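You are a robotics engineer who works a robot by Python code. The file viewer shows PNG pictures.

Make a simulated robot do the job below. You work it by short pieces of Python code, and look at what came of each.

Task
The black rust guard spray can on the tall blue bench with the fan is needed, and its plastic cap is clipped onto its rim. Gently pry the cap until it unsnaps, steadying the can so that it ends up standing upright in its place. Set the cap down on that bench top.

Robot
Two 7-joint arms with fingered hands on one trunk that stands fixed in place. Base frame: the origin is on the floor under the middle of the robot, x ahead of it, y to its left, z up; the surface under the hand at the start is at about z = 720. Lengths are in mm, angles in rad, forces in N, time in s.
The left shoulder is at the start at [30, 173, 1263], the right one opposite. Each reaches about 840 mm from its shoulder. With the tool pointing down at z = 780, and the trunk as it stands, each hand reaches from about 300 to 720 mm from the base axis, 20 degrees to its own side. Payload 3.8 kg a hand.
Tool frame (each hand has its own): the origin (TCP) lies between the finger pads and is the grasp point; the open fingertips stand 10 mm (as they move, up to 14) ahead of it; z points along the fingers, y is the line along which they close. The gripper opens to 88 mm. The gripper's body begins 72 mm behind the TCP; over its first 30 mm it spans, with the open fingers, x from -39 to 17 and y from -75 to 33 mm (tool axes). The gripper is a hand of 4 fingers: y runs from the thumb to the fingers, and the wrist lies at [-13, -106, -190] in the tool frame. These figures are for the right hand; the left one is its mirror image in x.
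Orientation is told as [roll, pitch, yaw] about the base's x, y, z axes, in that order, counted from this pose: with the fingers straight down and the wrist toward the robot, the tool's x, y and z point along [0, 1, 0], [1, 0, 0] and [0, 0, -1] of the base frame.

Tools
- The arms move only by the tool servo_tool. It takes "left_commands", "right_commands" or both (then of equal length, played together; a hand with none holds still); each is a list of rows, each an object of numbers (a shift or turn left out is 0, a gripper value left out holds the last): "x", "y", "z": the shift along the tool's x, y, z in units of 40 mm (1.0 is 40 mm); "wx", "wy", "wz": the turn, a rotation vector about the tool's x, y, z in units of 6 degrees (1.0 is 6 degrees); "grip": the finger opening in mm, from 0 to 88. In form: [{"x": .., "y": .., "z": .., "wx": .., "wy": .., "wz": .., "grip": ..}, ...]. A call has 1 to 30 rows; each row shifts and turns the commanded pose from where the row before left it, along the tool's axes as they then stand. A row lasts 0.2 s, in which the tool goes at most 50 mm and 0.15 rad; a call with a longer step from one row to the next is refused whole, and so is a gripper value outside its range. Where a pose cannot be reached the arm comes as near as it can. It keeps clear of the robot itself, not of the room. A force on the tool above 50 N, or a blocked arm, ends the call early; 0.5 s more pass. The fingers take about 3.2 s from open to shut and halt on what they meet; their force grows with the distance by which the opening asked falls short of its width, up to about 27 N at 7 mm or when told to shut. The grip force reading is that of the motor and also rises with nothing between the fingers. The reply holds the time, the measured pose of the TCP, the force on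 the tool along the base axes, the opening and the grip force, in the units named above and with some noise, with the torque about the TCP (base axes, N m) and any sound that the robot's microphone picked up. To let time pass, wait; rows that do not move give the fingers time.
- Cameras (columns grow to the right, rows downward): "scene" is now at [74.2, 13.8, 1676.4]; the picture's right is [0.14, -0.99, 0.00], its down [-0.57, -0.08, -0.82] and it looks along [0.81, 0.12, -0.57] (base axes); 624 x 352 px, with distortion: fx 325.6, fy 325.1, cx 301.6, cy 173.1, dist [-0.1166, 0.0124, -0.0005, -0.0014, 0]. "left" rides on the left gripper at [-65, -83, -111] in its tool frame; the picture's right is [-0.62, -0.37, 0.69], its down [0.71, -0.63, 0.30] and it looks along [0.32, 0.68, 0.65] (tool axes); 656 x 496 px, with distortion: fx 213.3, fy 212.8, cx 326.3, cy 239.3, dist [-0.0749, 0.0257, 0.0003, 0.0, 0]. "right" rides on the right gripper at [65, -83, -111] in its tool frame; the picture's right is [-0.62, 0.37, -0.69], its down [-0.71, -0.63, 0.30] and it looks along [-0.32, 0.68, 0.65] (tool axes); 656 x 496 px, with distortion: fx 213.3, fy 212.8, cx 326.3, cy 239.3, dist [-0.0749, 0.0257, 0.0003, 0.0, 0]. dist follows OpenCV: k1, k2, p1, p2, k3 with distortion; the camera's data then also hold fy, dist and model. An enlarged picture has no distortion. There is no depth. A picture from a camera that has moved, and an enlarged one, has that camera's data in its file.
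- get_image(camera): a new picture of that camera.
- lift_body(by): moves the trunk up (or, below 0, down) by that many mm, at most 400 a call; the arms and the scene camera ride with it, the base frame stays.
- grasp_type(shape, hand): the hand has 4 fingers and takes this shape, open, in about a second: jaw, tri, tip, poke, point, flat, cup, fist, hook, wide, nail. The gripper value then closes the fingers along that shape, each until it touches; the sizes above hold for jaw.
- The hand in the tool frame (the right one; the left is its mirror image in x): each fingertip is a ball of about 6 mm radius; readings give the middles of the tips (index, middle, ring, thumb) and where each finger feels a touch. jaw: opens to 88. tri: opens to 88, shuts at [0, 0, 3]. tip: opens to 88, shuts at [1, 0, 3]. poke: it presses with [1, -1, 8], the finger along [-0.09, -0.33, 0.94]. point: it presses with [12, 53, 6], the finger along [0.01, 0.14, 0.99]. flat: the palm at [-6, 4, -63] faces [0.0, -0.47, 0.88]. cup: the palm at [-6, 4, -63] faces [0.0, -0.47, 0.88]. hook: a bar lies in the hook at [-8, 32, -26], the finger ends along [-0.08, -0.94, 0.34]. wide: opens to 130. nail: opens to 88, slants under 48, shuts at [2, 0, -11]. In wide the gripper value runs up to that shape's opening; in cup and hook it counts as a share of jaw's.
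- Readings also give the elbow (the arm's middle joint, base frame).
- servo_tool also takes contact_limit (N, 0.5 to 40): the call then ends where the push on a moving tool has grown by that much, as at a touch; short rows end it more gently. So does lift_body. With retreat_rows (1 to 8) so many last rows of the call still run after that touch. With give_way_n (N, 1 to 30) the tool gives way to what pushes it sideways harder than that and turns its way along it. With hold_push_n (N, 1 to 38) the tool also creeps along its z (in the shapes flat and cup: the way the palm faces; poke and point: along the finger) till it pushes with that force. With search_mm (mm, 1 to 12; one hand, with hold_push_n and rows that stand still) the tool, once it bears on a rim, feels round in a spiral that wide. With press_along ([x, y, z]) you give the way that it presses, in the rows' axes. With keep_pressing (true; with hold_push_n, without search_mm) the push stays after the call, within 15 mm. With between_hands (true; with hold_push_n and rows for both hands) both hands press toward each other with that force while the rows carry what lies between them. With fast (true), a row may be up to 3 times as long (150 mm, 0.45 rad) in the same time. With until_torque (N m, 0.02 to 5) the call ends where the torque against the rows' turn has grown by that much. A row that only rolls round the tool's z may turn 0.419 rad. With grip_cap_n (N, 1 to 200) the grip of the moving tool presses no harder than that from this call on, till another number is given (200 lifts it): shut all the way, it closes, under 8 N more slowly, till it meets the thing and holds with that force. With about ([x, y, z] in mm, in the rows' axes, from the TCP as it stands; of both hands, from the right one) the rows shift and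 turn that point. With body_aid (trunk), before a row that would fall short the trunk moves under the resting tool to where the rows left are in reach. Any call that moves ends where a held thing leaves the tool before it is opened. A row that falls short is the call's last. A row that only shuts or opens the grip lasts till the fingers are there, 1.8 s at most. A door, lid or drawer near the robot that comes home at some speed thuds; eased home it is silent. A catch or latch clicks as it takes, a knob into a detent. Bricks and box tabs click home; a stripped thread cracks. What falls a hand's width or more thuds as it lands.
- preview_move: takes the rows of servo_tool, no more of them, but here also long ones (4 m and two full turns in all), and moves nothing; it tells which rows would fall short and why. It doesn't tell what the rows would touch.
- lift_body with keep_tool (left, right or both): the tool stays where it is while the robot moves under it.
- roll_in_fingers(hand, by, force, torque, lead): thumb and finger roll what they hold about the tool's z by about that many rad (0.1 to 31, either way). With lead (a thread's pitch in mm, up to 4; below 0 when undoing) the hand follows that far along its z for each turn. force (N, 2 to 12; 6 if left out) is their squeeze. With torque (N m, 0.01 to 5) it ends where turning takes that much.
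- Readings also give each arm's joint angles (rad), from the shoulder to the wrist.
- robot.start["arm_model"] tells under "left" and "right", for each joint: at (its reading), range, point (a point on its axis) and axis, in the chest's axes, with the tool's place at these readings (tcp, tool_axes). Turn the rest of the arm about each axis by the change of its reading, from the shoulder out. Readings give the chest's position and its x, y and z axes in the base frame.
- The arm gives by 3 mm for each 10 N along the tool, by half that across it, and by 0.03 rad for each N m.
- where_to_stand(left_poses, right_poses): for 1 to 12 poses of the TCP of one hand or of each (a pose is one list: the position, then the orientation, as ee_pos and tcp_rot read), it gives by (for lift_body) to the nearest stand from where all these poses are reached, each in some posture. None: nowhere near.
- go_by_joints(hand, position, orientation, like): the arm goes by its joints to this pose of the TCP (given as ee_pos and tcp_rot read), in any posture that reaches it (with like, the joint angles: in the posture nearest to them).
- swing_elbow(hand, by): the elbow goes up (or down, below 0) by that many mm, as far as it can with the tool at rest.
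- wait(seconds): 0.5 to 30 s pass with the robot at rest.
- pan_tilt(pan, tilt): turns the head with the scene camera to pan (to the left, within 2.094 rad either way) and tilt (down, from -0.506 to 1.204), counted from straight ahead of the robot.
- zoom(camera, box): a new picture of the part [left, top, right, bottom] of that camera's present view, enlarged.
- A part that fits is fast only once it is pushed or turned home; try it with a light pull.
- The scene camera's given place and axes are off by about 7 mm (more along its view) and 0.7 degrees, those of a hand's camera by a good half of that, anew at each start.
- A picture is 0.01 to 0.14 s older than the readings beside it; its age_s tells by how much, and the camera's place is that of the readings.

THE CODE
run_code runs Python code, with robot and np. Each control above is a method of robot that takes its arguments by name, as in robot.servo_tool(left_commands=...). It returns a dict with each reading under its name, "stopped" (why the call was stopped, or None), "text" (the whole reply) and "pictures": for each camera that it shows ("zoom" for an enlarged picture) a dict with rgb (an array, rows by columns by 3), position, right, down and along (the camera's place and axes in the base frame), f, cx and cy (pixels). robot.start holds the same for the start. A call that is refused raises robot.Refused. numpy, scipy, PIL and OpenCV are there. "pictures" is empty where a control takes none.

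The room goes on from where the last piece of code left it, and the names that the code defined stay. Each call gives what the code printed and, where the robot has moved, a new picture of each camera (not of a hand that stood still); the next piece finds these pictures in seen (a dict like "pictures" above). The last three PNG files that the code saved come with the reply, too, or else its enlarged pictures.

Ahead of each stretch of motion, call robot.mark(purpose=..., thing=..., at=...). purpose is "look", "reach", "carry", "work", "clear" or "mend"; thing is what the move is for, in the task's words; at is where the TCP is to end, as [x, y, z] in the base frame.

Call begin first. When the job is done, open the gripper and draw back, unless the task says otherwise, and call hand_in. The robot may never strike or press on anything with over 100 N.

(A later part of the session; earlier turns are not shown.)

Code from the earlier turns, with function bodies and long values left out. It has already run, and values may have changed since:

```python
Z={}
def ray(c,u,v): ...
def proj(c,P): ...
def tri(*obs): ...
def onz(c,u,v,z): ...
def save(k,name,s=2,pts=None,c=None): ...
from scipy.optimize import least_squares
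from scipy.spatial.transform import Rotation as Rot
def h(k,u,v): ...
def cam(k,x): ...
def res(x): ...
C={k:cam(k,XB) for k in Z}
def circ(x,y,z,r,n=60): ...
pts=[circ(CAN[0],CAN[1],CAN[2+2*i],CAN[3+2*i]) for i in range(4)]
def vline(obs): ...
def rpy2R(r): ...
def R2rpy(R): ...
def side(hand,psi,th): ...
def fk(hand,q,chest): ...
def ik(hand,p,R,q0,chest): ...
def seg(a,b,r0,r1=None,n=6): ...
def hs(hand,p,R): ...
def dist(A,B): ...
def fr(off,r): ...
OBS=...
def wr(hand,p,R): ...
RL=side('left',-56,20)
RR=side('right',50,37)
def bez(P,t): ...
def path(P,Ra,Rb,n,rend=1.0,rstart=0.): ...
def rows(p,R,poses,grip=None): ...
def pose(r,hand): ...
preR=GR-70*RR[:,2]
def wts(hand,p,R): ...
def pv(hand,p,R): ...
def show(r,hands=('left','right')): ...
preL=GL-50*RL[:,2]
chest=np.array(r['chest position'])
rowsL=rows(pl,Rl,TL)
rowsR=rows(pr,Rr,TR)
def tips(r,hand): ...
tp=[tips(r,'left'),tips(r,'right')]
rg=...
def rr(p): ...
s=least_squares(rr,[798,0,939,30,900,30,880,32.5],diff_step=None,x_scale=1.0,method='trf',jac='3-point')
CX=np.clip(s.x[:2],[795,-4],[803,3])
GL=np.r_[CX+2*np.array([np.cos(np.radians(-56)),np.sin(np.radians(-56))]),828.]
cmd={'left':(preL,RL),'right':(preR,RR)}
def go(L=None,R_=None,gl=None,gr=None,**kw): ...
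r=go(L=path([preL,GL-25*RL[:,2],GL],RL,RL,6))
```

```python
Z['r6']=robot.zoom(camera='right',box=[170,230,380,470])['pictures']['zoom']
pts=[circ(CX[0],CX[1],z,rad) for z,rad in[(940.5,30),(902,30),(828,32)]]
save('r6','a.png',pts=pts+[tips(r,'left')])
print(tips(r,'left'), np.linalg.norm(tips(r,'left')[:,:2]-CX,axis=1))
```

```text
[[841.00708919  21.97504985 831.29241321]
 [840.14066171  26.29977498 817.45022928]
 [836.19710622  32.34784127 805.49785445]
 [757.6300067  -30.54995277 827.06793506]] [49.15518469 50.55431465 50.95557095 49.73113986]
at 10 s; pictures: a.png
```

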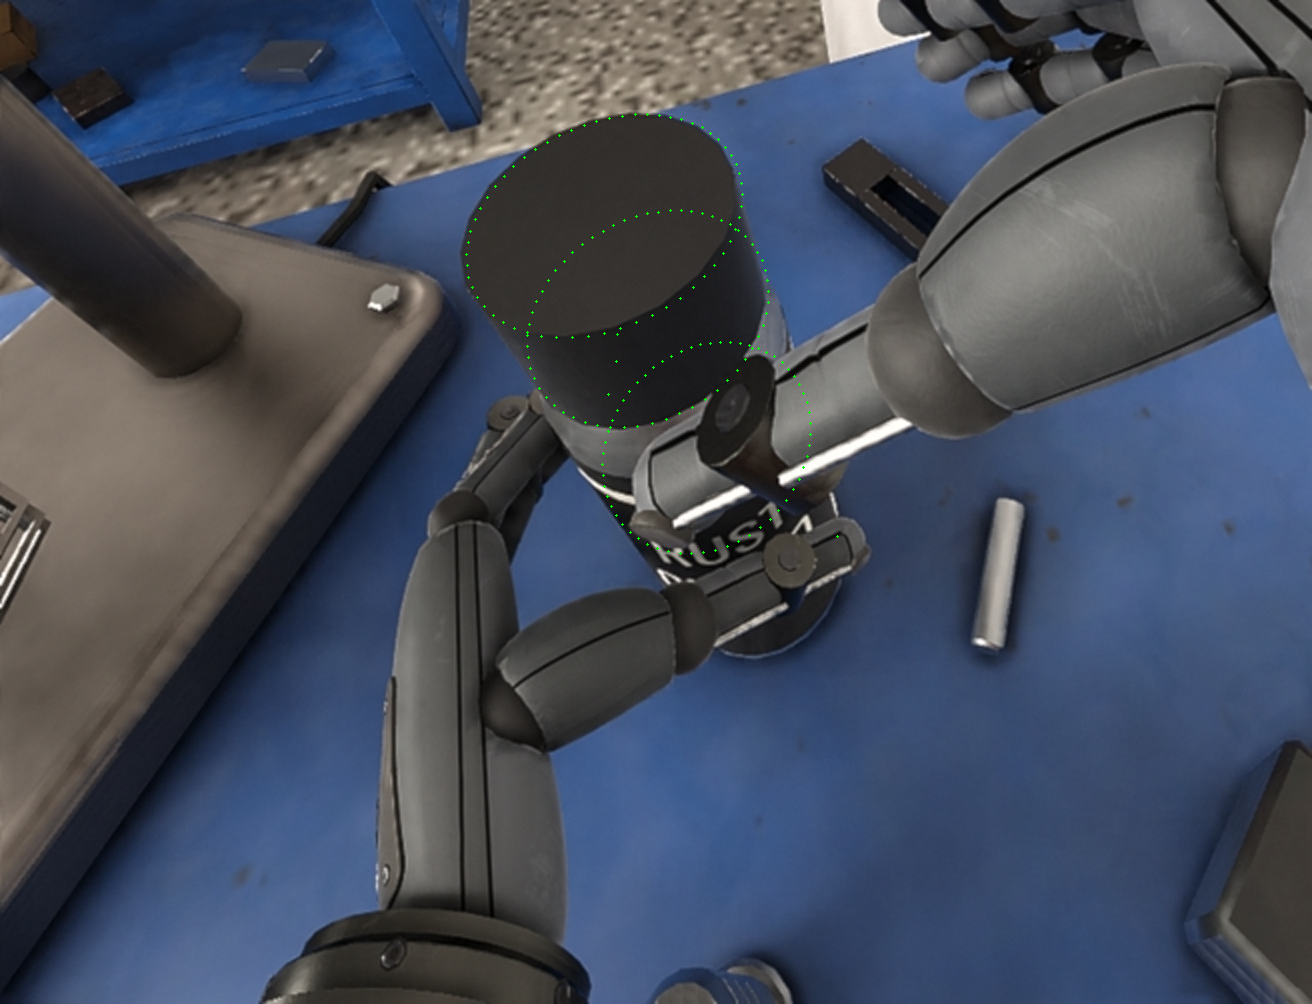

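```python
r=go(L=[(GL,RL)]*3,gl=48);print(r['text'])
Z['r7']=robot.zoom(camera='right',box=[170,230,380,470])['pictures']['zoom']
save('r7','a.png',pts=pts+[tips(r,'left')])
```

```text
time: 12.5
left_ee_pos: [798.5, -2.1, 827.2]
left_tcp_rot: [-1.222, -0.001, 0.59]
left_contact_force: [-0.1, -1.0, -0.1]
left_mean force: [-0.05, -0.25, 0.0]
left_torque: [0.05, 0.03, 0.06]
left_width: 55.0
left_grasp_force: 26.5
left_shape: jaw
left_fingertips: [[-5.6, 33.6, 3.6], [8.9, 35.7, 2.9], [22.8, 33.8, -0.1], [0.4, -33.4, 2.8]]
left_touch: [[-4.4, 32.1, 0.0], [9.4, 32.3, 4.1], [23.3, 31.3, 0.4], [0.0, -30.4, -0.1]]
left_joint angles: [0.101, 1.478, 0.422, 0.796, -0.258, -0.267, 0.766]
left_elbow: [356.8, 187.8, 1005.0]
right_ee_pos: [761.8, -45.4, 967.8]
right_tcp_rot: [0.918, -0.001, -0.697]
right_contact_force: [-0.4, -0.1, 0.0]
right_mean force: [0.19, 0.04, 0.09]
right_torque: [0.01, -0.02, -0.04]
right_width: 87.6
right_grasp_force: 0.1
right_shape: jaw
right_fingertips: [[5.3, 48.9, 2.3], [-8.9, 50.1, 3.4], [-22.1, 49.8, 0.0], [0.4, -50.7, 0.9]]
right_joint angles: [-0.403, 1.0, -0.463, 1.169, 0.483, 0.009, 0.695]
right_elbow: [304.2, -131.0, 1185.7]
left joints allow a turn about the tool's z of: [0.524, -0.698]
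trunk travel left (down, up): [-19.0, 571.0]
chest position: [0.6, 0.1, 1012.3]
chest axes: [[1.0, 0.0, -0.0004], [0.0, 1.0, 0.0001], [0.0004, -0.0001, 1.0]]
head pan, tilt: [0.145, 0.613]
at 12 s; pictures: scene, left, a.png
```

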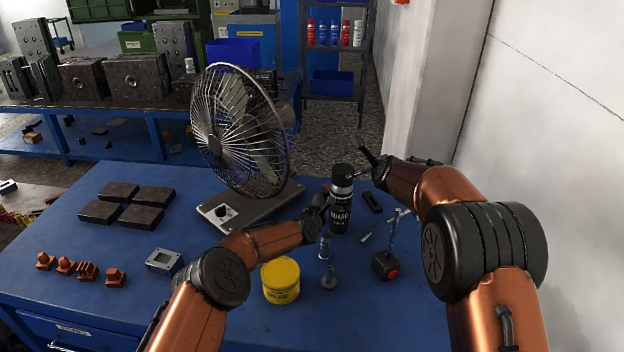

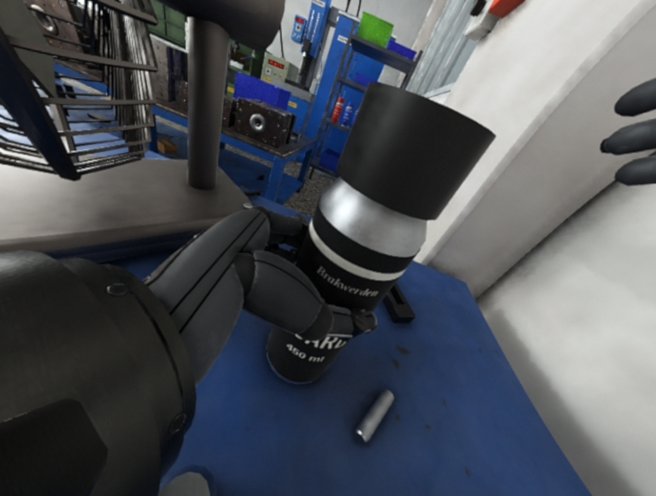

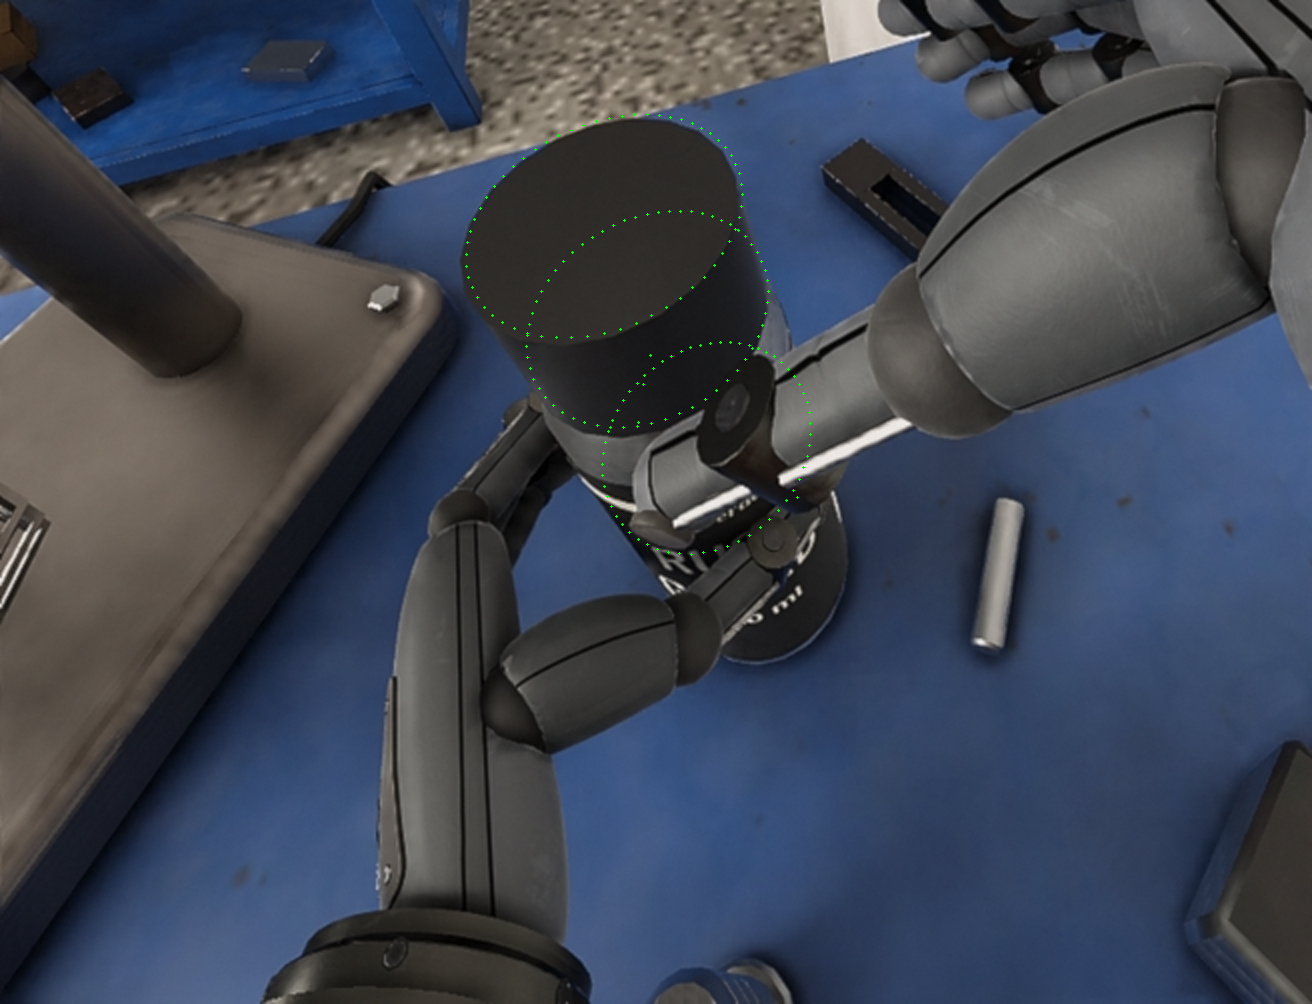

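```python
CX=np.array([796.4,-1.0]);fR=np.array([np.cos(np.radians(50)),np.sin(np.radians(50)),0])
GR=np.r_[CX,927.5]+1.5*fR
robot.mark(purpose='reach',thing='plastic cap',at=[float(v) for v in GR])
r=go(R_=path([preR,GR-35*RR[:,2],GR],RR,RR,7));show(r);print(GR)
print(tips(r,'right'), np.linalg.norm(tips(r,'right')[:,:2]-CX,axis=1))
Z['l8']=robot.zoom(camera='left',box=[270,40,560,290])['pictures']['zoom']
Z['r8']=robot.zoom(camera='right',box=[210,190,420,400])['pictures']['zoom']
pts=[circ(CX[0],CX[1],z,rad) for z,rad in[(940.5,30),(902,30)]]
save('l8','a.png',pts=pts+[tips(r,'right')]);save('r8','b.png',pts=pts+[tips(r,'right')])
```

```text
t 14.4 stopped None chest [0.5, 0.2, 1012.3]
left {'ee_pos': [798.5, -1.8, 827.5], 'tcp_rot': [-1.22, 0.002, 0.588], 'contact_force': [0.8, -1.4, 0.3], 'torque': [0.07, 0.0, 0.01], 'width': 54.4, 'grasp_force': 25.5, 'shape': 'jaw', 'fingertips': [[-4.8, 33.2, 3.7], [8.9, 35.7, 2.9], [22.8, 33.8, -0.1], [0.4, -33.4, 2.8]], 'touch': [[-5.1, 32.1, -0.5], [8.7, 32.3, 3.3], [22.9, 31.1, 1.6], [0.1, -31.0, -1.3]], 'joint angles': [0.101, 1.477, 0.421, 0.796, -0.258, -0.267, 0.766], 'elbow': [356.8, 187.8, 1005.0]}
right {'ee_pos': [797.1, -0.3, 925.3], 'tcp_rot': [0.918, -0.001, -0.697], 'contact_force': [0.0, 0.0, 1.1], 'torque': [-0.01, -0.01, 0.0], 'width': 87.6, 'grasp_force': 0.1, 'shape': 'jaw', 'fingertips': [[5.3, 48.9, 2.3], [-8.9, 50.1, 3.4], [-22.1, 49.8, 0.0], [0.4, -50.7, 0.9]], 'joint angles': [-0.442, 1.297, -0.667, 0.819, 0.583, 0.136, 0.857], 'elbow': [327.6, -85.3, 1108.2]}
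{"right joints allow a turn about the tool's z of": [0.349, -0.698], 'trunk travel left (down, up)': [-19.0, 571.0]}
[7.97364181e+02 1.49066665e-01 9.27500000e+02]
[[837.8323107  -27.81866949 928.16211371]
 [833.78581893 -34.54019277 916.21485339]
 [826.68167153 -42.57184121 907.79382537]
 [758.83978936  32.97969498 925.02038635]] [49.35460873 50.22592944 51.43148464 50.64967023]
at 14 s; pictures: scene, right, a.png, b.png
```

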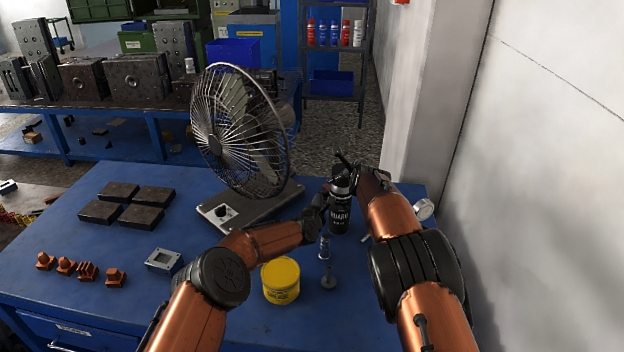

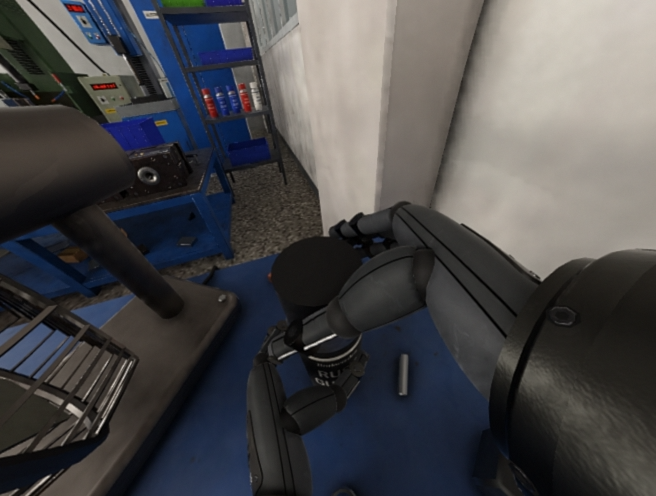

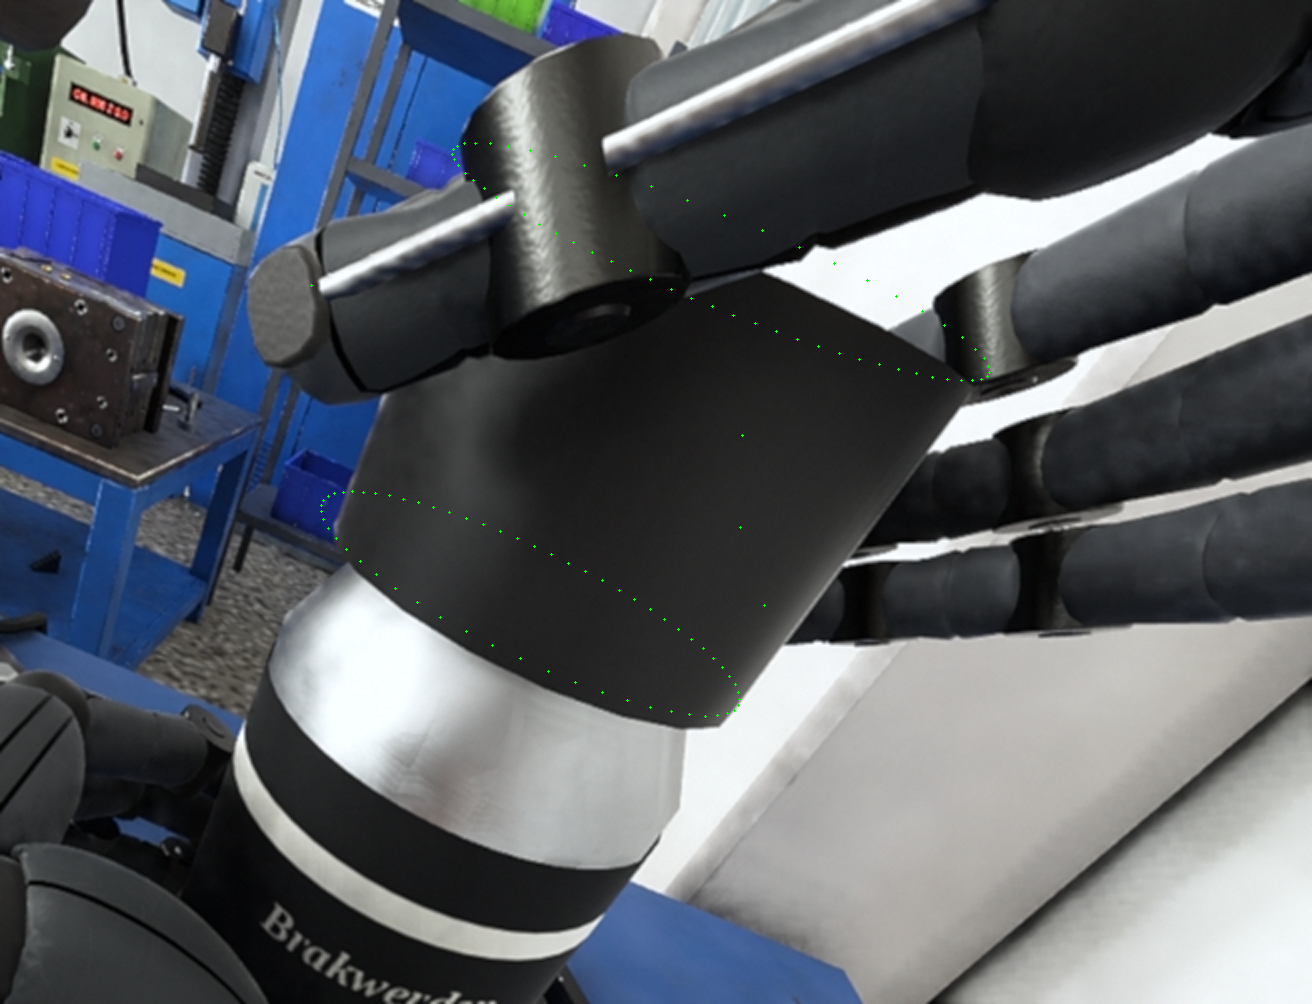

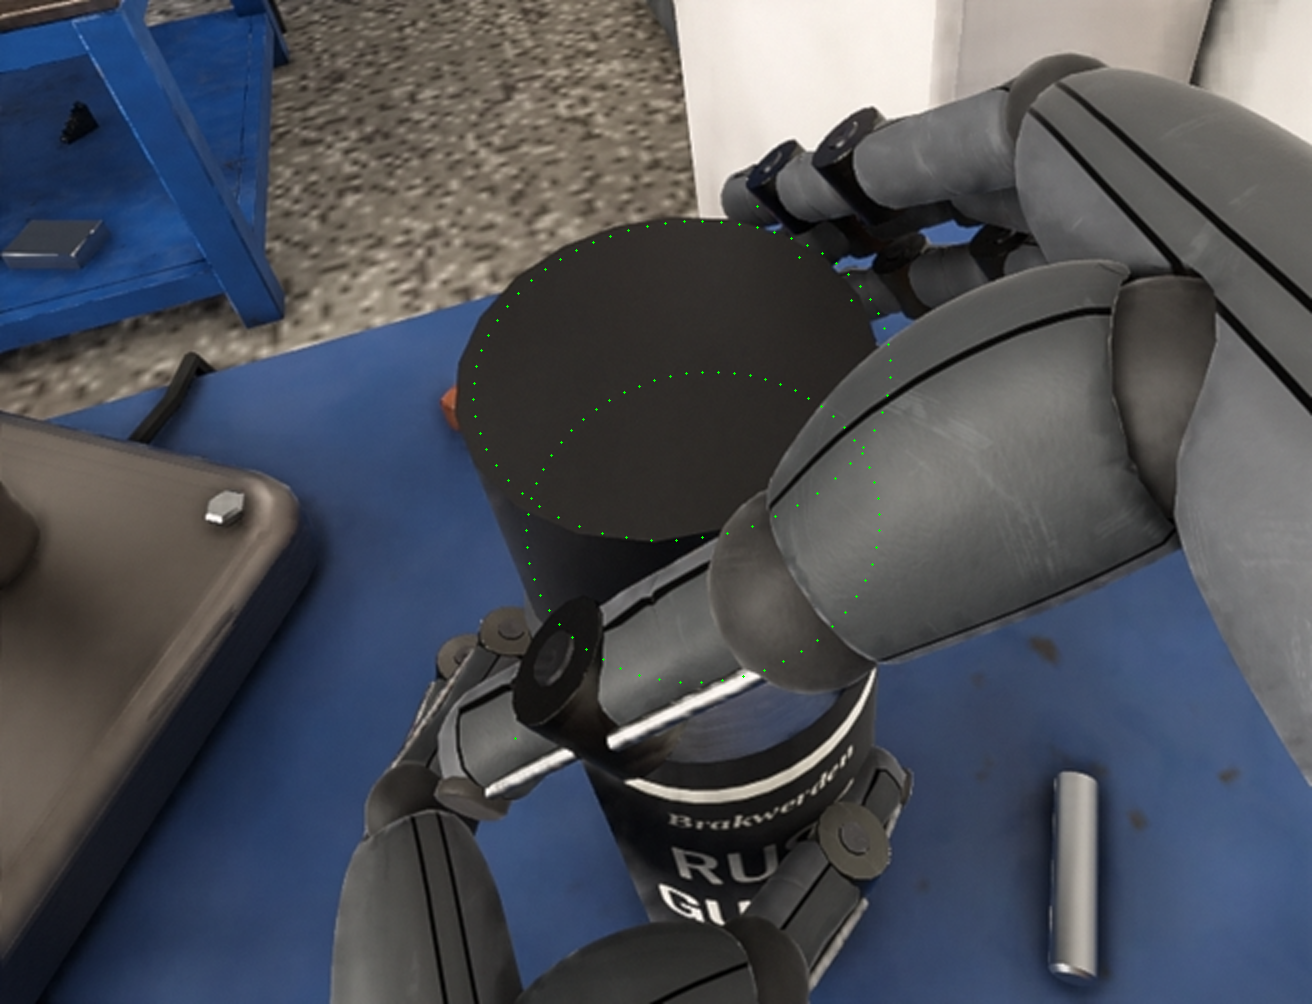

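```python
GR=GR+[0,0.5,2.5]
r=go(L=[(GL,RL)]*4,R_=[(GR,RR)]*4,gl=44,gr=None) if False else None
rl=rows(*cmd['left'],[(GL,RL)]*4,44);rr_=rows(*cmd['right'],[(GR,RR)]*4,40);rr_[0]['grip']=82
r=robot.servo_tool(left_commands=rl,right_commands=rr_);cmd['right']=(GR,RR);print(r['text'])
print(tips(r,'right'))
```

```text
time: 16.8
left_ee_pos: [798.3, -1.7, 828.1]
left_tcp_rot: [-1.22, 0.002, 0.59]
left_contact_force: [-2.0, -1.8, 0.9]
left_mean force: [-0.97, -1.77, 0.17]
left_torque: [0.09, 0.02, 0.05]
left_width: 54.5
left_grasp_force: 27.4
left_shape: jaw
left_fingertips: [[-4.8, 33.2, 3.7], [8.9, 35.7, 2.9], [22.8, 33.8, -0.1], [2.0, -34.3, 2.8]]
left_touch: [[-5.8, 31.0, -0.1], [9.3, 31.8, 4.0], [23.1, 30.9, 0.7], [1.1, -30.7, -0.5]]
left_joint angles: [0.099, 1.475, 0.417, 0.799, -0.251, -0.269, 0.764]
left_elbow: [352.7, 191.3, 1006.2]
right_ee_pos: [797.7, 0.7, 929.0]
right_tcp_rot: [0.915, -0.002, -0.7]
right_contact_force: [1.4, 1.6, 0.2]
right_mean force: [0.72, 1.4, -0.07]
right_torque: [-0.07, -0.07, -0.02]
right_width: 46.6
right_grasp_force: 24.4
right_shape: jaw
right_fingertips: [[4.8, 30.7, 3.2], [-9.0, 34.0, 2.9], [-22.9, 31.5, -0.3], [-0.1, -31.6, 2.4]]
right_touch: [[4.8, 29.6, 1.2], [-10.6, 30.8, 1.6], [-22.4, 28.1, 2.0], [0.1, -29.4, 0.9]]
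right_joint angles: [-0.449, 1.295, -0.679, 0.819, 0.585, 0.141, 0.864]
right_elbow: [328.6, -79.7, 1110.0]
left joints allow a turn about the tool's z of: [0.524, -0.698]
right joints allow a turn about the tool's z of: [0.349, -0.698]
trunk travel left (down, up): [-19.0, 571.0]
chest position: [0.8, 0.2, 1012.3]
chest axes: [[1.0, 0.0, -0.0006], [0.0, 1.0, 0.0], [0.0006, 0.0, 1.0]]
head pan, tilt: [0.145, 0.613]
[[824.6972606  -14.89657397 930.91436683]
 [821.66334813 -23.65443114 920.16656181]
 [812.67080198 -30.4782336  911.09628982]
 [774.71951017  22.46345584 927.39404949]]
at 17 s; pictures: scene, right
```

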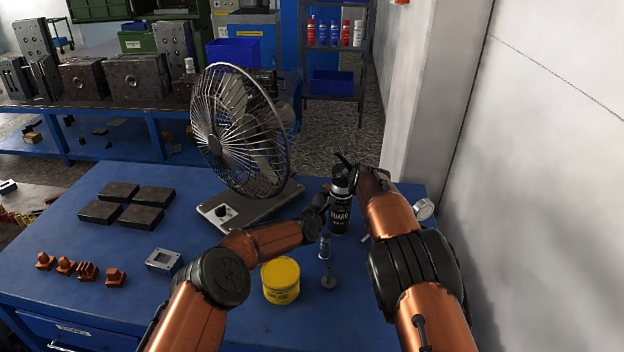

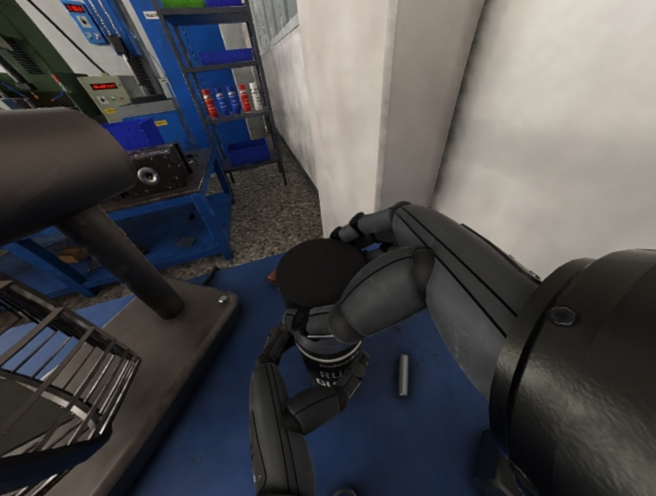

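```python
piv=np.r_[CX,902]+30*RR[:,1]
def pry(a,lift):
    Q=Rot.from_rotvec(fR*np.radians(a)).as_matrix();return (piv+Q@(GR-piv)+[0,0,lift],Q@RR)
robot.mark(purpose='work',thing='plastic cap',at=[float(v) for v in pry(10,3)[0]])
r=go(R_=[pry(a,.3*a) for a in range(1,7)],gr=34);print(r['text'])
Z['l9']=robot.zoom(camera='left',box=[250,40,560,400])['pictures']['zoom']
```

```text
time: 18.5
left_ee_pos: [798.9, -1.3, 826.9]
left_tcp_rot: [-1.22, 0.002, 0.59]
left_contact_force: [0.9, 0.2, 0.0]
left_torque: [0.04, 0.04, -0.02]
left_width: 54.5
left_grasp_force: 27.3
left_shape: jaw
left_fingertips: [[-4.8, 33.2, 3.7], [8.9, 35.7, 2.9], [23.2, 35.7, -1.0], [0.7, -34.6, 3.5]]
left_touch: [[-4.5, 32.2, 0.1], [8.7, 32.1, 3.9], [22.1, 31.3, 1.3], [0.6, -30.3, -0.7]]
left_joint angles: [0.101, 1.477, 0.421, 0.796, -0.257, -0.267, 0.764]
left_elbow: [356.6, 191.4, 1006.4]
right_ee_pos: [799.7, -2.2, 934.1]
right_tcp_rot: [0.925, 0.098, -0.696]
right_contact_force: [-1.0, 0.1, 0.9]
right_torque: [-0.02, -0.01, -0.02]
right_width: 45.7
right_grasp_force: 27.2
right_shape: jaw
right_fingertips: [[4.8, 30.7, 3.2], [-9.0, 34.0, 2.9], [-22.9, 31.5, -0.3], [-0.1, -31.6, 2.4]]
right_touch: [[4.7, 27.9, 1.9], [-10.1, 30.6, 1.9], [-22.5, 27.6, 1.1], [0.0, -29.2, -0.1]]
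right_joint angles: [-0.405, 1.304, -0.675, 0.716, 0.602, 0.288, 0.908]
right_elbow: [329.7, -98.6, 1103.0]
right joints allow a turn about the tool's z of: [0.175, -1.222]
trunk travel left (down, up): [-19.0, 571.0]
chest position: [0.8, 0.4, 1012.3]
chest axes: [[1.0, 0.0001, -0.0006], [-0.0001, 1.0, -0.0002], [0.0006, 0.0002, 1.0]]
head pan, tilt: [0.145, 0.613]
heard: pop
at 19 s; pictures: scene, right, 063_zoom.png
```

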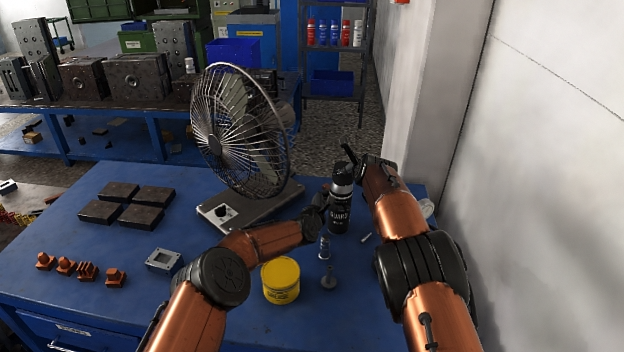

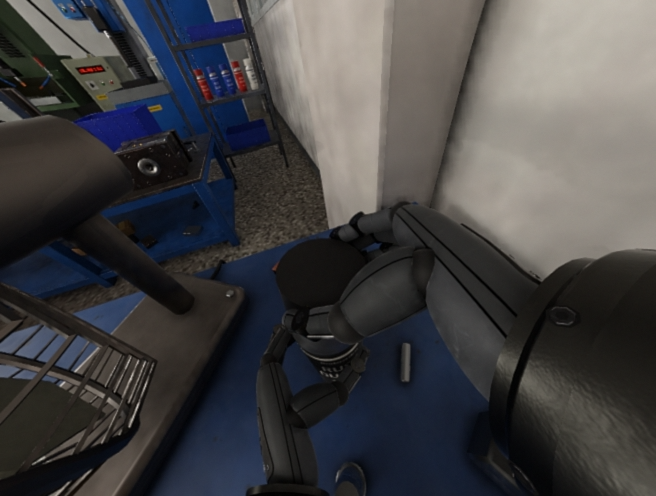

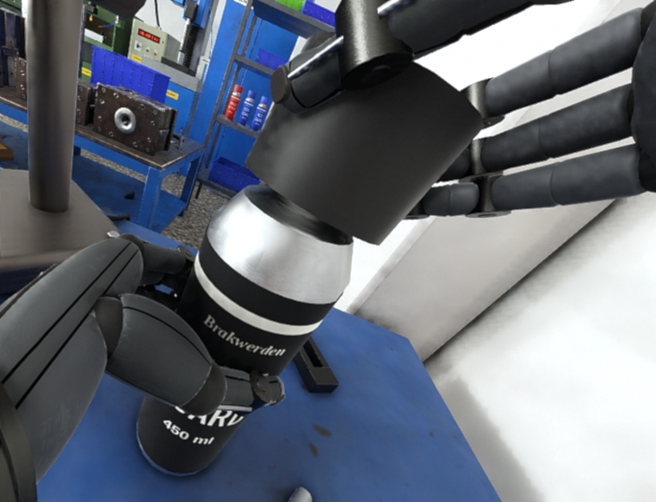

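```python
PL=np.array([505,-90,747.]);RP=side('right',50,37)
p0,Rc=cmd['right']
T1=[]
for i,dz in enumerate([10,18,29,42,54]):
    a=6*max(0,1-(i+1)/3);q,Q=pry(a,0);q[2]=GR[2]+dz;T1.append((q,Q))
top=T1[-1][0]
ctrl=[top,top+[-15,-3,45],[560,-45,1030],[505,-90,960],PL+[0,0,18]]
T2=path(ctrl,RR,RP,20)
T=T1+T2
qr=np.array(r['right_joint angles']);ql=np.array(r['left_joint angles']);Pl=fk('left',ql,chest)[2]
H=np.vstack([hs('left',GL,RL),seg(Pl[3],Pl[5],70,52)])
for b,B in T:
    qr,er=ik('right',b,B,qr,chest);Pr=fk('right',qr,chest)[2]
    G=np.vstack([hs('right',b,B),seg(Pr[3],Pr[5],70,52),[np.r_[b-[0,0,8],36]]])
    print(b.round(),{k:round(dist(G,o)) for k,o in OBS.items()},round(dist(H,G)),round((G[:,2]-G[:,3]).min()),qr.round(2),Pr[3].round())
print(robot.preview_move(right_commands=rows(p0,Rc,T+[(PL-[0,0,5],RP)]))['text'])
save('S2','a.png',pts=[circ(505,-90,720,30)],c=C['S2'])
```

```text
[799.  -1. 940.] {'fan': 72, 'dial': 65, 'piston': 136, 'flange': 203, 'grease': 225, 'can': -52} 45 896 [-0.42  1.3  -0.68  0.74  0.6   0.25  0.9 ] [ 329.  -91. 1109.]
[798.   0. 948.] {'fan': 70, 'dial': 70, 'piston': 141, 'flange': 207, 'grease': 228, 'can': -44} 49 904 [-0.44  1.28 -0.69  0.78  0.59  0.22  0.89] [ 326.  -87. 1116.]
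[797.   1. 959.] {'fan': 68, 'dial': 77, 'piston': 150, 'flange': 214, 'grease': 234, 'can': -33} 53 915 [-0.47  1.26 -0.71  0.81  0.58  0.19  0.89] [ 322.  -84. 1123.]
[797.   1. 972.] {'fan': 67, 'dial': 87, 'piston': 160, 'flange': 226, 'grease': 243, 'can': -20} 61 928 [-0.48  1.25 -0.73  0.79  0.58  0.22  0.9 ] [ 320.  -84. 1127.]
[797.   1. 984.] {'fan': 67, 'dial': 96, 'piston': 170, 'flange': 237, 'grease': 251, 'can': -8} 69 940 [-0.48  1.24 -0.75  0.78  0.57  0.25  0.92] [ 319.  -83. 1131.]
[795.   0. 988.] {'fan': 67, 'dial': 99, 'piston': 173, 'flange': 238, 'grease': 253, 'can': -4} 71 944 [-0.49  1.23 -0.75  0.8   0.57  0.25  0.91] [ 317.  -83. 1136.]
[790.  -1. 993.] {'fan': 68, 'dial': 101, 'piston': 175, 'flange': 238, 'grease': 254, 'can': 2} 70 949 [-0.51  1.2  -0.74  0.84  0.57  0.23  0.9 ] [ 312.  -83. 1146.]
[781.  -3. 999.] {'fan': 71, 'dial': 104, 'piston': 176, 'flange': 236, 'grease': 254, 'can': 8} 66 955 [-0.53  1.15 -0.71  0.92  0.56  0.2   0.87] [ 305.  -85. 1161.]
[ 768.   -5. 1004.] {'fan': 76, 'dial': 106, 'piston': 176, 'flange': 231, 'grease': 250, 'can': 17} 58 960 [-0.55  1.08 -0.68  1.04  0.55  0.15  0.83] [ 295.  -88. 1180.]
[ 749.  -10. 1008.] {'fan': 86, 'dial': 102, 'piston': 174, 'flange': 224, 'grease': 244, 'can': 29} 49 964 [-0.58  1.   -0.64  1.17  0.53  0.08  0.8 ] [ 282.  -95. 1203.]
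[ 726.  -15. 1011.] {'fan': 101, 'dial': 94, 'piston': 172, 'flange': 213, 'grease': 236, 'can': 44} 40 967 [-0.6   0.91 -0.6   1.32  0.51  0.01  0.77] [ 266. -105. 1225.]
[ 700.  -21. 1011.] {'fan': 118, 'dial': 80, 'piston': 169, 'flange': 201, 'grease': 226, 'can': 63} 35 967 [-0.61  0.82 -0.57  1.48  0.48 -0.07  0.75] [ 250. -118. 1246.]
[ 671.  -29. 1008.] {'fan': 135, 'dial': 67, 'piston': 168, 'flange': 189, 'grease': 216, 'can': 85} 36 964 [-0.62  0.73 -0.53  1.63  0.44 -0.16  0.75] [ 233. -132. 1263.]
[ 642.  -37. 1002.] {'fan': 156, 'dial': 52, 'piston': 168, 'flange': 176, 'grease': 206, 'can': 109} 44 958 [-0.62  0.65 -0.5   1.78  0.41 -0.24  0.75] [ 218. -147. 1277.]
[613. -46. 993.] {'fan': 179, 'dial': 37, 'piston': 169, 'flange': 164, 'grease': 196, 'can': 132} 59 949 [-0.61  0.58 -0.48  1.92  0.36 -0.33  0.76] [ 206. -162. 1286.]
[587. -54. 979.] {'fan': 202, 'dial': 33, 'piston': 170, 'flange': 152, 'grease': 186, 'can': 154} 76 935 [-0.59  0.54 -0.45  2.04  0.31 -0.42  0.79] [ 198. -174. 1291.]
[564. -62. 962.] {'fan': 224, 'dial': 36, 'piston': 170, 'flange': 140, 'grease': 176, 'can': 174} 87 918 [-0.56  0.51 -0.42  2.15  0.26 -0.51  0.83] [ 196. -183. 1292.]
[545. -70. 941.] {'fan': 244, 'dial': 44, 'piston': 168, 'flange': 127, 'grease': 166, 'can': 190} 91 897 [-0.51  0.52 -0.4   2.23  0.2  -0.61  0.87] [ 201. -188. 1289.]
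[531. -76. 916.] {'fan': 262, 'dial': 49, 'piston': 166, 'flange': 115, 'grease': 156, 'can': 204} 97 872 [-0.47  0.55 -0.38  2.29  0.14 -0.71  0.92] [ 212. -188. 1281.]
[520. -81. 890.] {'fan': 278, 'dial': 61, 'piston': 163, 'flange': 102, 'grease': 148, 'can': 216} 105 846 [-0.42  0.61 -0.37  2.33  0.09 -0.81  0.96] [ 230. -186. 1269.]
[513. -85. 861.] {'fan': 292, 'dial': 76, 'piston': 159, 'flange': 92, 'grease': 141, 'can': 224} 113 817 [-0.37  0.69 -0.35  2.35  0.05 -0.91  0.99] [ 250. -182. 1251.]
[508. -88. 833.] {'fan': 304, 'dial': 75, 'piston': 157, 'flange': 84, 'grease': 136, 'can': 229} 123 789 [-0.33  0.78 -0.34  2.35  0.02 -1.    1.02] [ 271. -178. 1230.]
[506. -89. 807.] {'fan': 315, 'dial': 66, 'piston': 156, 'flange': 80, 'grease': 135, 'can': 232} 134 763 [-0.29  0.87 -0.34  2.33  0.   -1.07  1.04] [ 290. -173. 1207.]
[505. -90. 784.] {'fan': 324, 'dial': 58, 'piston': 157, 'flange': 76, 'grease': 135, 'can': 233} 145 740 [-0.26  0.95 -0.33  2.3  -0.01 -1.12  1.05] [ 305. -169. 1186.]
[505. -90. 765.] {'fan': 331, 'dial': 53, 'piston': 157, 'flange': 73, 'grease': 138, 'can': 234} 154 721 [-0.24  1.01 -0.33  2.27 -0.01 -1.16  1.06] [ 315. -167. 1168.]
every row is in reach
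right fingertips at the last pose, as now bent (base frame): [[532.0, -106.0, 744.0], [529.0, -115.0, 733.0], [520.0, -121.0, 723.0], [482.0, -68.0, 740.0]]
at 19 s; pictures: scene, a.png
```

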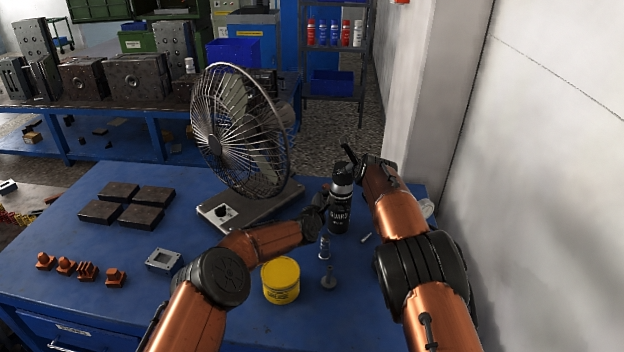

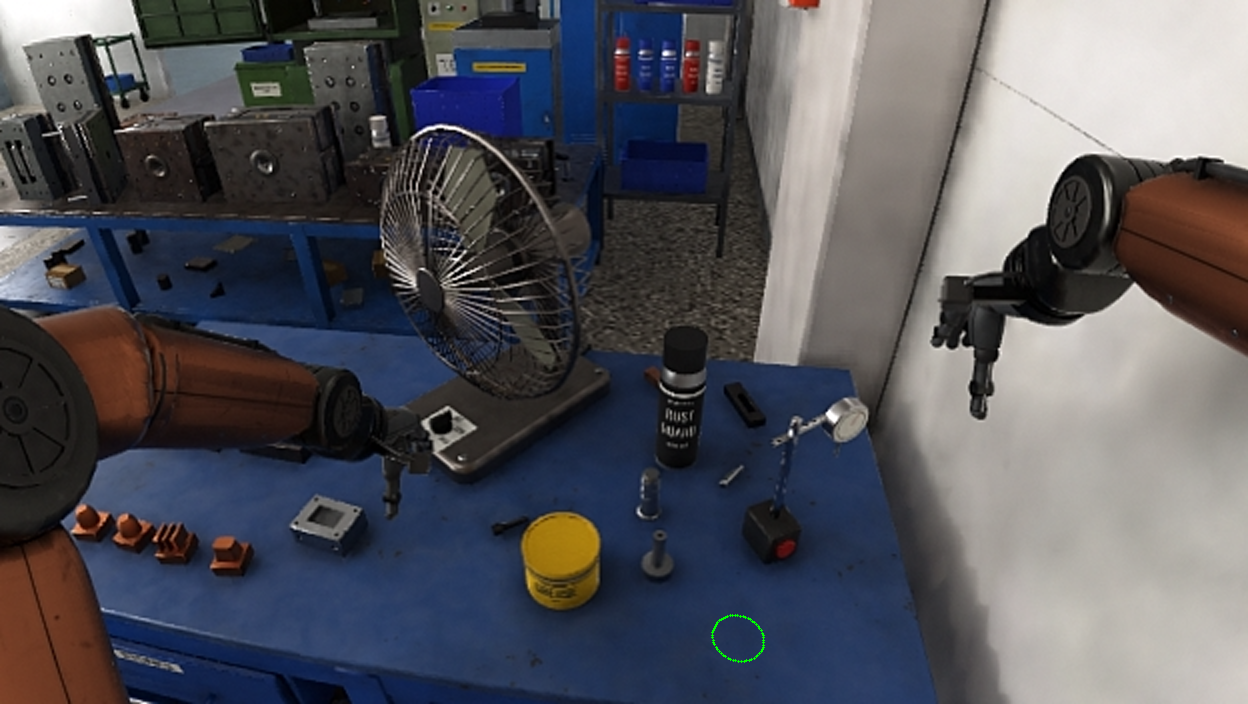

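```python
ctrl=[top,top+[-10,-3,55],[555,-45,1050],[500,-88,975],PL+[0,0,16]]
T=T1+path(ctrl,RR,RP,20)
robot.mark(purpose='carry',thing='plastic cap',at=[505,-90,747])
r=go(R_=T);print(r['text'])
Z['l10']=robot.zoom(camera='left',box=[250,40,560,400])['pictures']['zoom']
Z['r10']=robot.zoom(camera='right',box=[210,190,420,400])['pictures']['zoom']
p,R=pose(r,'right');c=p-(GR-np.r_[CX,930])
save('l10','a.png',s=1);save('r10','b.png',pts=[circ(c[0],c[1],c[2]+10.5,30),circ(c[0],c[1],c[2]-28,30)])
```

```text
time: 23.9
left_ee_pos: [798.7, -1.7, 826.7]
left_tcp_rot: [-1.22, 0.002, 0.588]
left_contact_force: [0.3, -0.3, -0.8]
left_torque: [0.03, 0.02, 0.01]
left_width: 54.5
left_grasp_force: 26.9
left_shape: jaw
left_fingertips: [[-4.8, 33.2, 3.7], [8.9, 35.7, 2.9], [23.2, 35.7, -1.0], [0.7, -34.6, 3.5]]
left_touch: [[-5.0, 31.8, -0.3], [8.8, 32.1, 4.7], [22.6, 30.8, 1.1], [0.4, -30.2, -0.4]]
left_joint angles: [0.103, 1.475, 0.422, 0.798, -0.258, -0.267, 0.766]
left_elbow: [352.9, 189.8, 1002.0]
right_ee_pos: [506.3, -91.1, 762.5]
right_tcp_rot: [0.927, -0.002, -0.695]
right_contact_force: [0.6, -0.4, -0.4]
right_torque: [0.02, -0.02, 0.01]
right_width: 45.5
right_grasp_force: 27.1
right_shape: jaw
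right_fingertips: [[4.8, 30.7, 3.2], [-9.0, 34.0, 2.9], [-22.9, 31.5, -0.3], [-0.1, -31.6, 2.4]]
right_touch: [[5.1, 27.6, 2.4], [-9.0, 31.1, 2.9], [-22.1, 27.1, 2.3], [-1.1, -28.4, -0.1]]
right_joint angles: [-0.215, 1.004, -0.3, 2.272, -0.019, -1.164, 1.031]
right_elbow: [314.9, -172.5, 1164.0]
right joints allow a turn about the tool's z of: [5.934, -4.887]
trunk travel left (down, up): [-19.0, 571.0]
chest position: [0.9, 0.2, 1012.1]
chest axes: [[1.0, 0.0, -0.0008], [0.0, 1.0, 0.0], [0.0008, 0.0, 1.0]]
head pan, tilt: [0.145, 0.613]
at 24 s; pictures: scene, right, a.png, b.png
```

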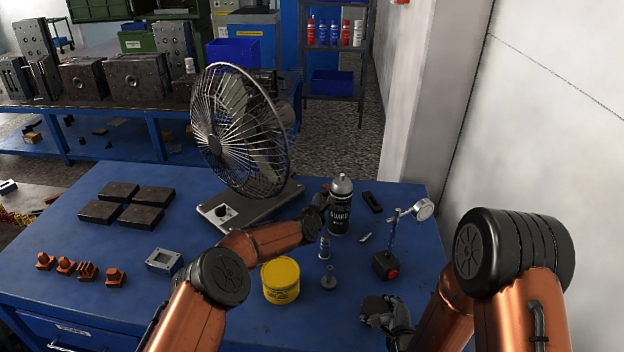

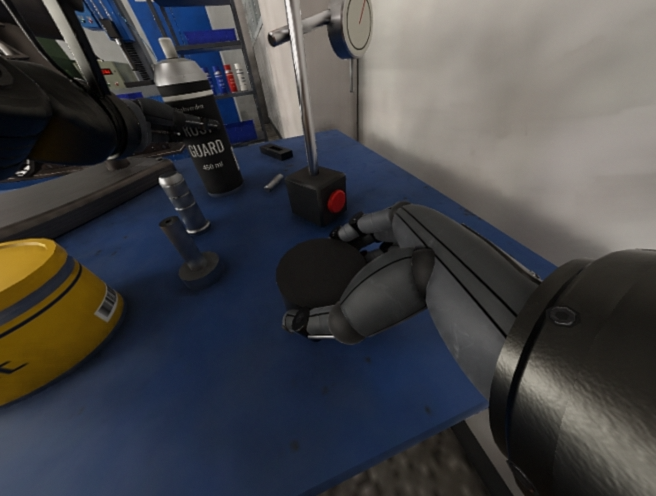

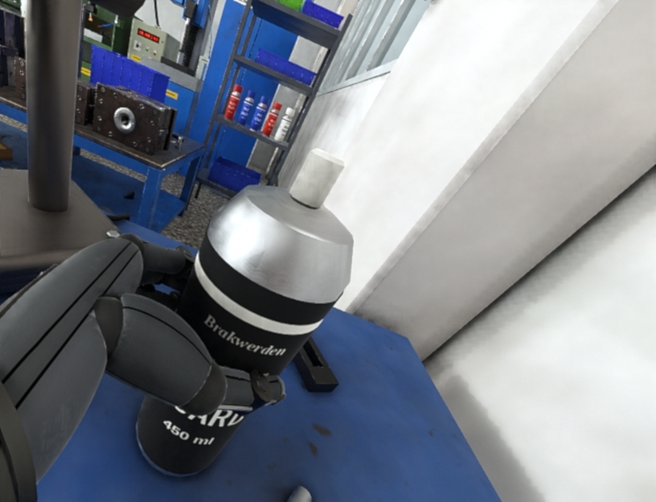

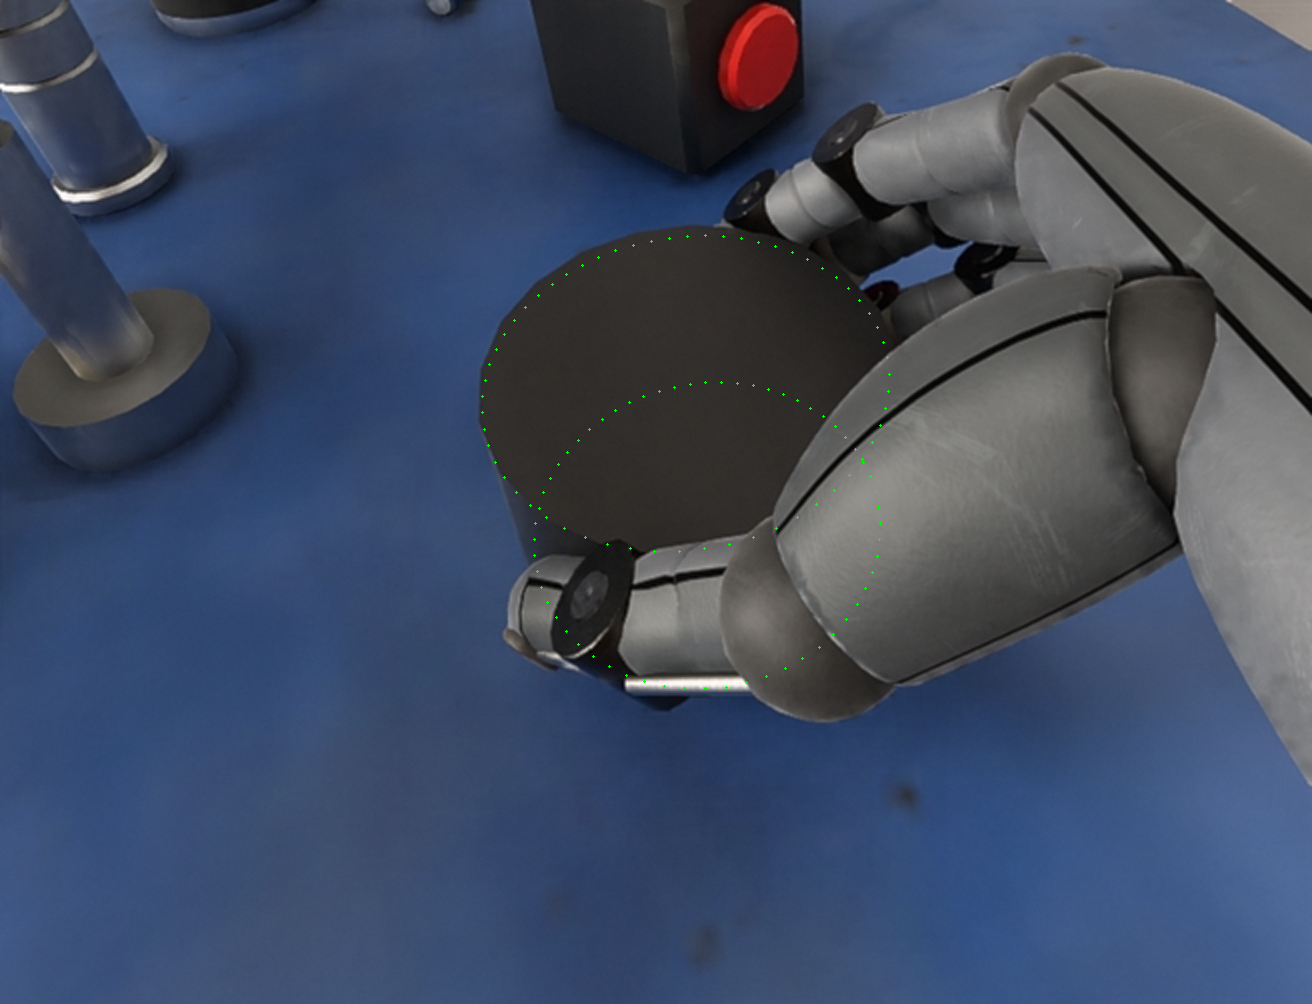

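```python
p0=cmd['right'][0]
r=go(R_=[(p0-[0,0,d],RP) for d in(4,8,10,12,13.5,15,16.5,18,19.5,21,22.5)],contact_limit=3);print(r['text'])
```

```text
time: 26.2
left_ee_pos: [798.5, -1.7, 826.8]
left_tcp_rot: [-1.22, 0.002, 0.588]
left_contact_force: [2.4, 0.0, 0.7]
left_torque: [0.05, 0.01, -0.01]
left_width: 54.5
left_grasp_force: 26.4
left_shape: jaw
left_fingertips: [[-4.8, 33.2, 3.7], [8.9, 35.7, 2.9], [23.2, 35.7, -1.0], [0.7, -34.6, 3.5]]
left_touch: [[-5.4, 32.1, -0.2], [9.1, 32.1, 4.1], [22.6, 30.6, 0.3], [-0.2, -30.6, -1.6]]
left_joint angles: [0.103, 1.477, 0.422, 0.798, -0.26, -0.267, 0.766]
left_elbow: [352.9, 189.8, 1002.0]
right_ee_pos: [505.3, -91.2, 747.8]
right_tcp_rot: [0.924, -0.002, -0.692]
right_contact_force: [-0.2, 0.0, 2.0]
right_torque: [-0.05, -0.01, 0.01]
right_width: 45.5
right_grasp_force: 27.1
right_shape: jaw
right_fingertips: [[4.8, 30.7, 3.2], [-10.2, 34.1, 3.5], [-22.9, 31.5, -0.3], [1.7, -31.7, 2.3]]
right_touch: [[5.5, 27.6, 1.9], [-10.4, 31.2, 1.4], [-21.3, 28.5, 1.4], [0.3, -30.2, 0.2]]
right_joint angles: [-0.195, 1.052, -0.295, 2.244, -0.021, -1.187, 1.031]
right_elbow: [322.5, -171.3, 1153.9]
right joints allow a turn about the tool's z of: [5.934, -5.061]
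trunk travel left (down, up): [-19.0, 571.0]
chest position: [0.7, 0.3, 1012.1]
chest axes: [[1.0, 0.0, -0.0005], [0.0, 1.0, -0.0001], [0.0005, 0.0001, 1.0]]
head pan, tilt: [0.145, 0.613]
stopped in row 9 (right hand): the force on the tool changed by as much as was asked; the commanded pose now lies on the row's line, as far along as the tool got
at 26 s; pictures: scene, right
```

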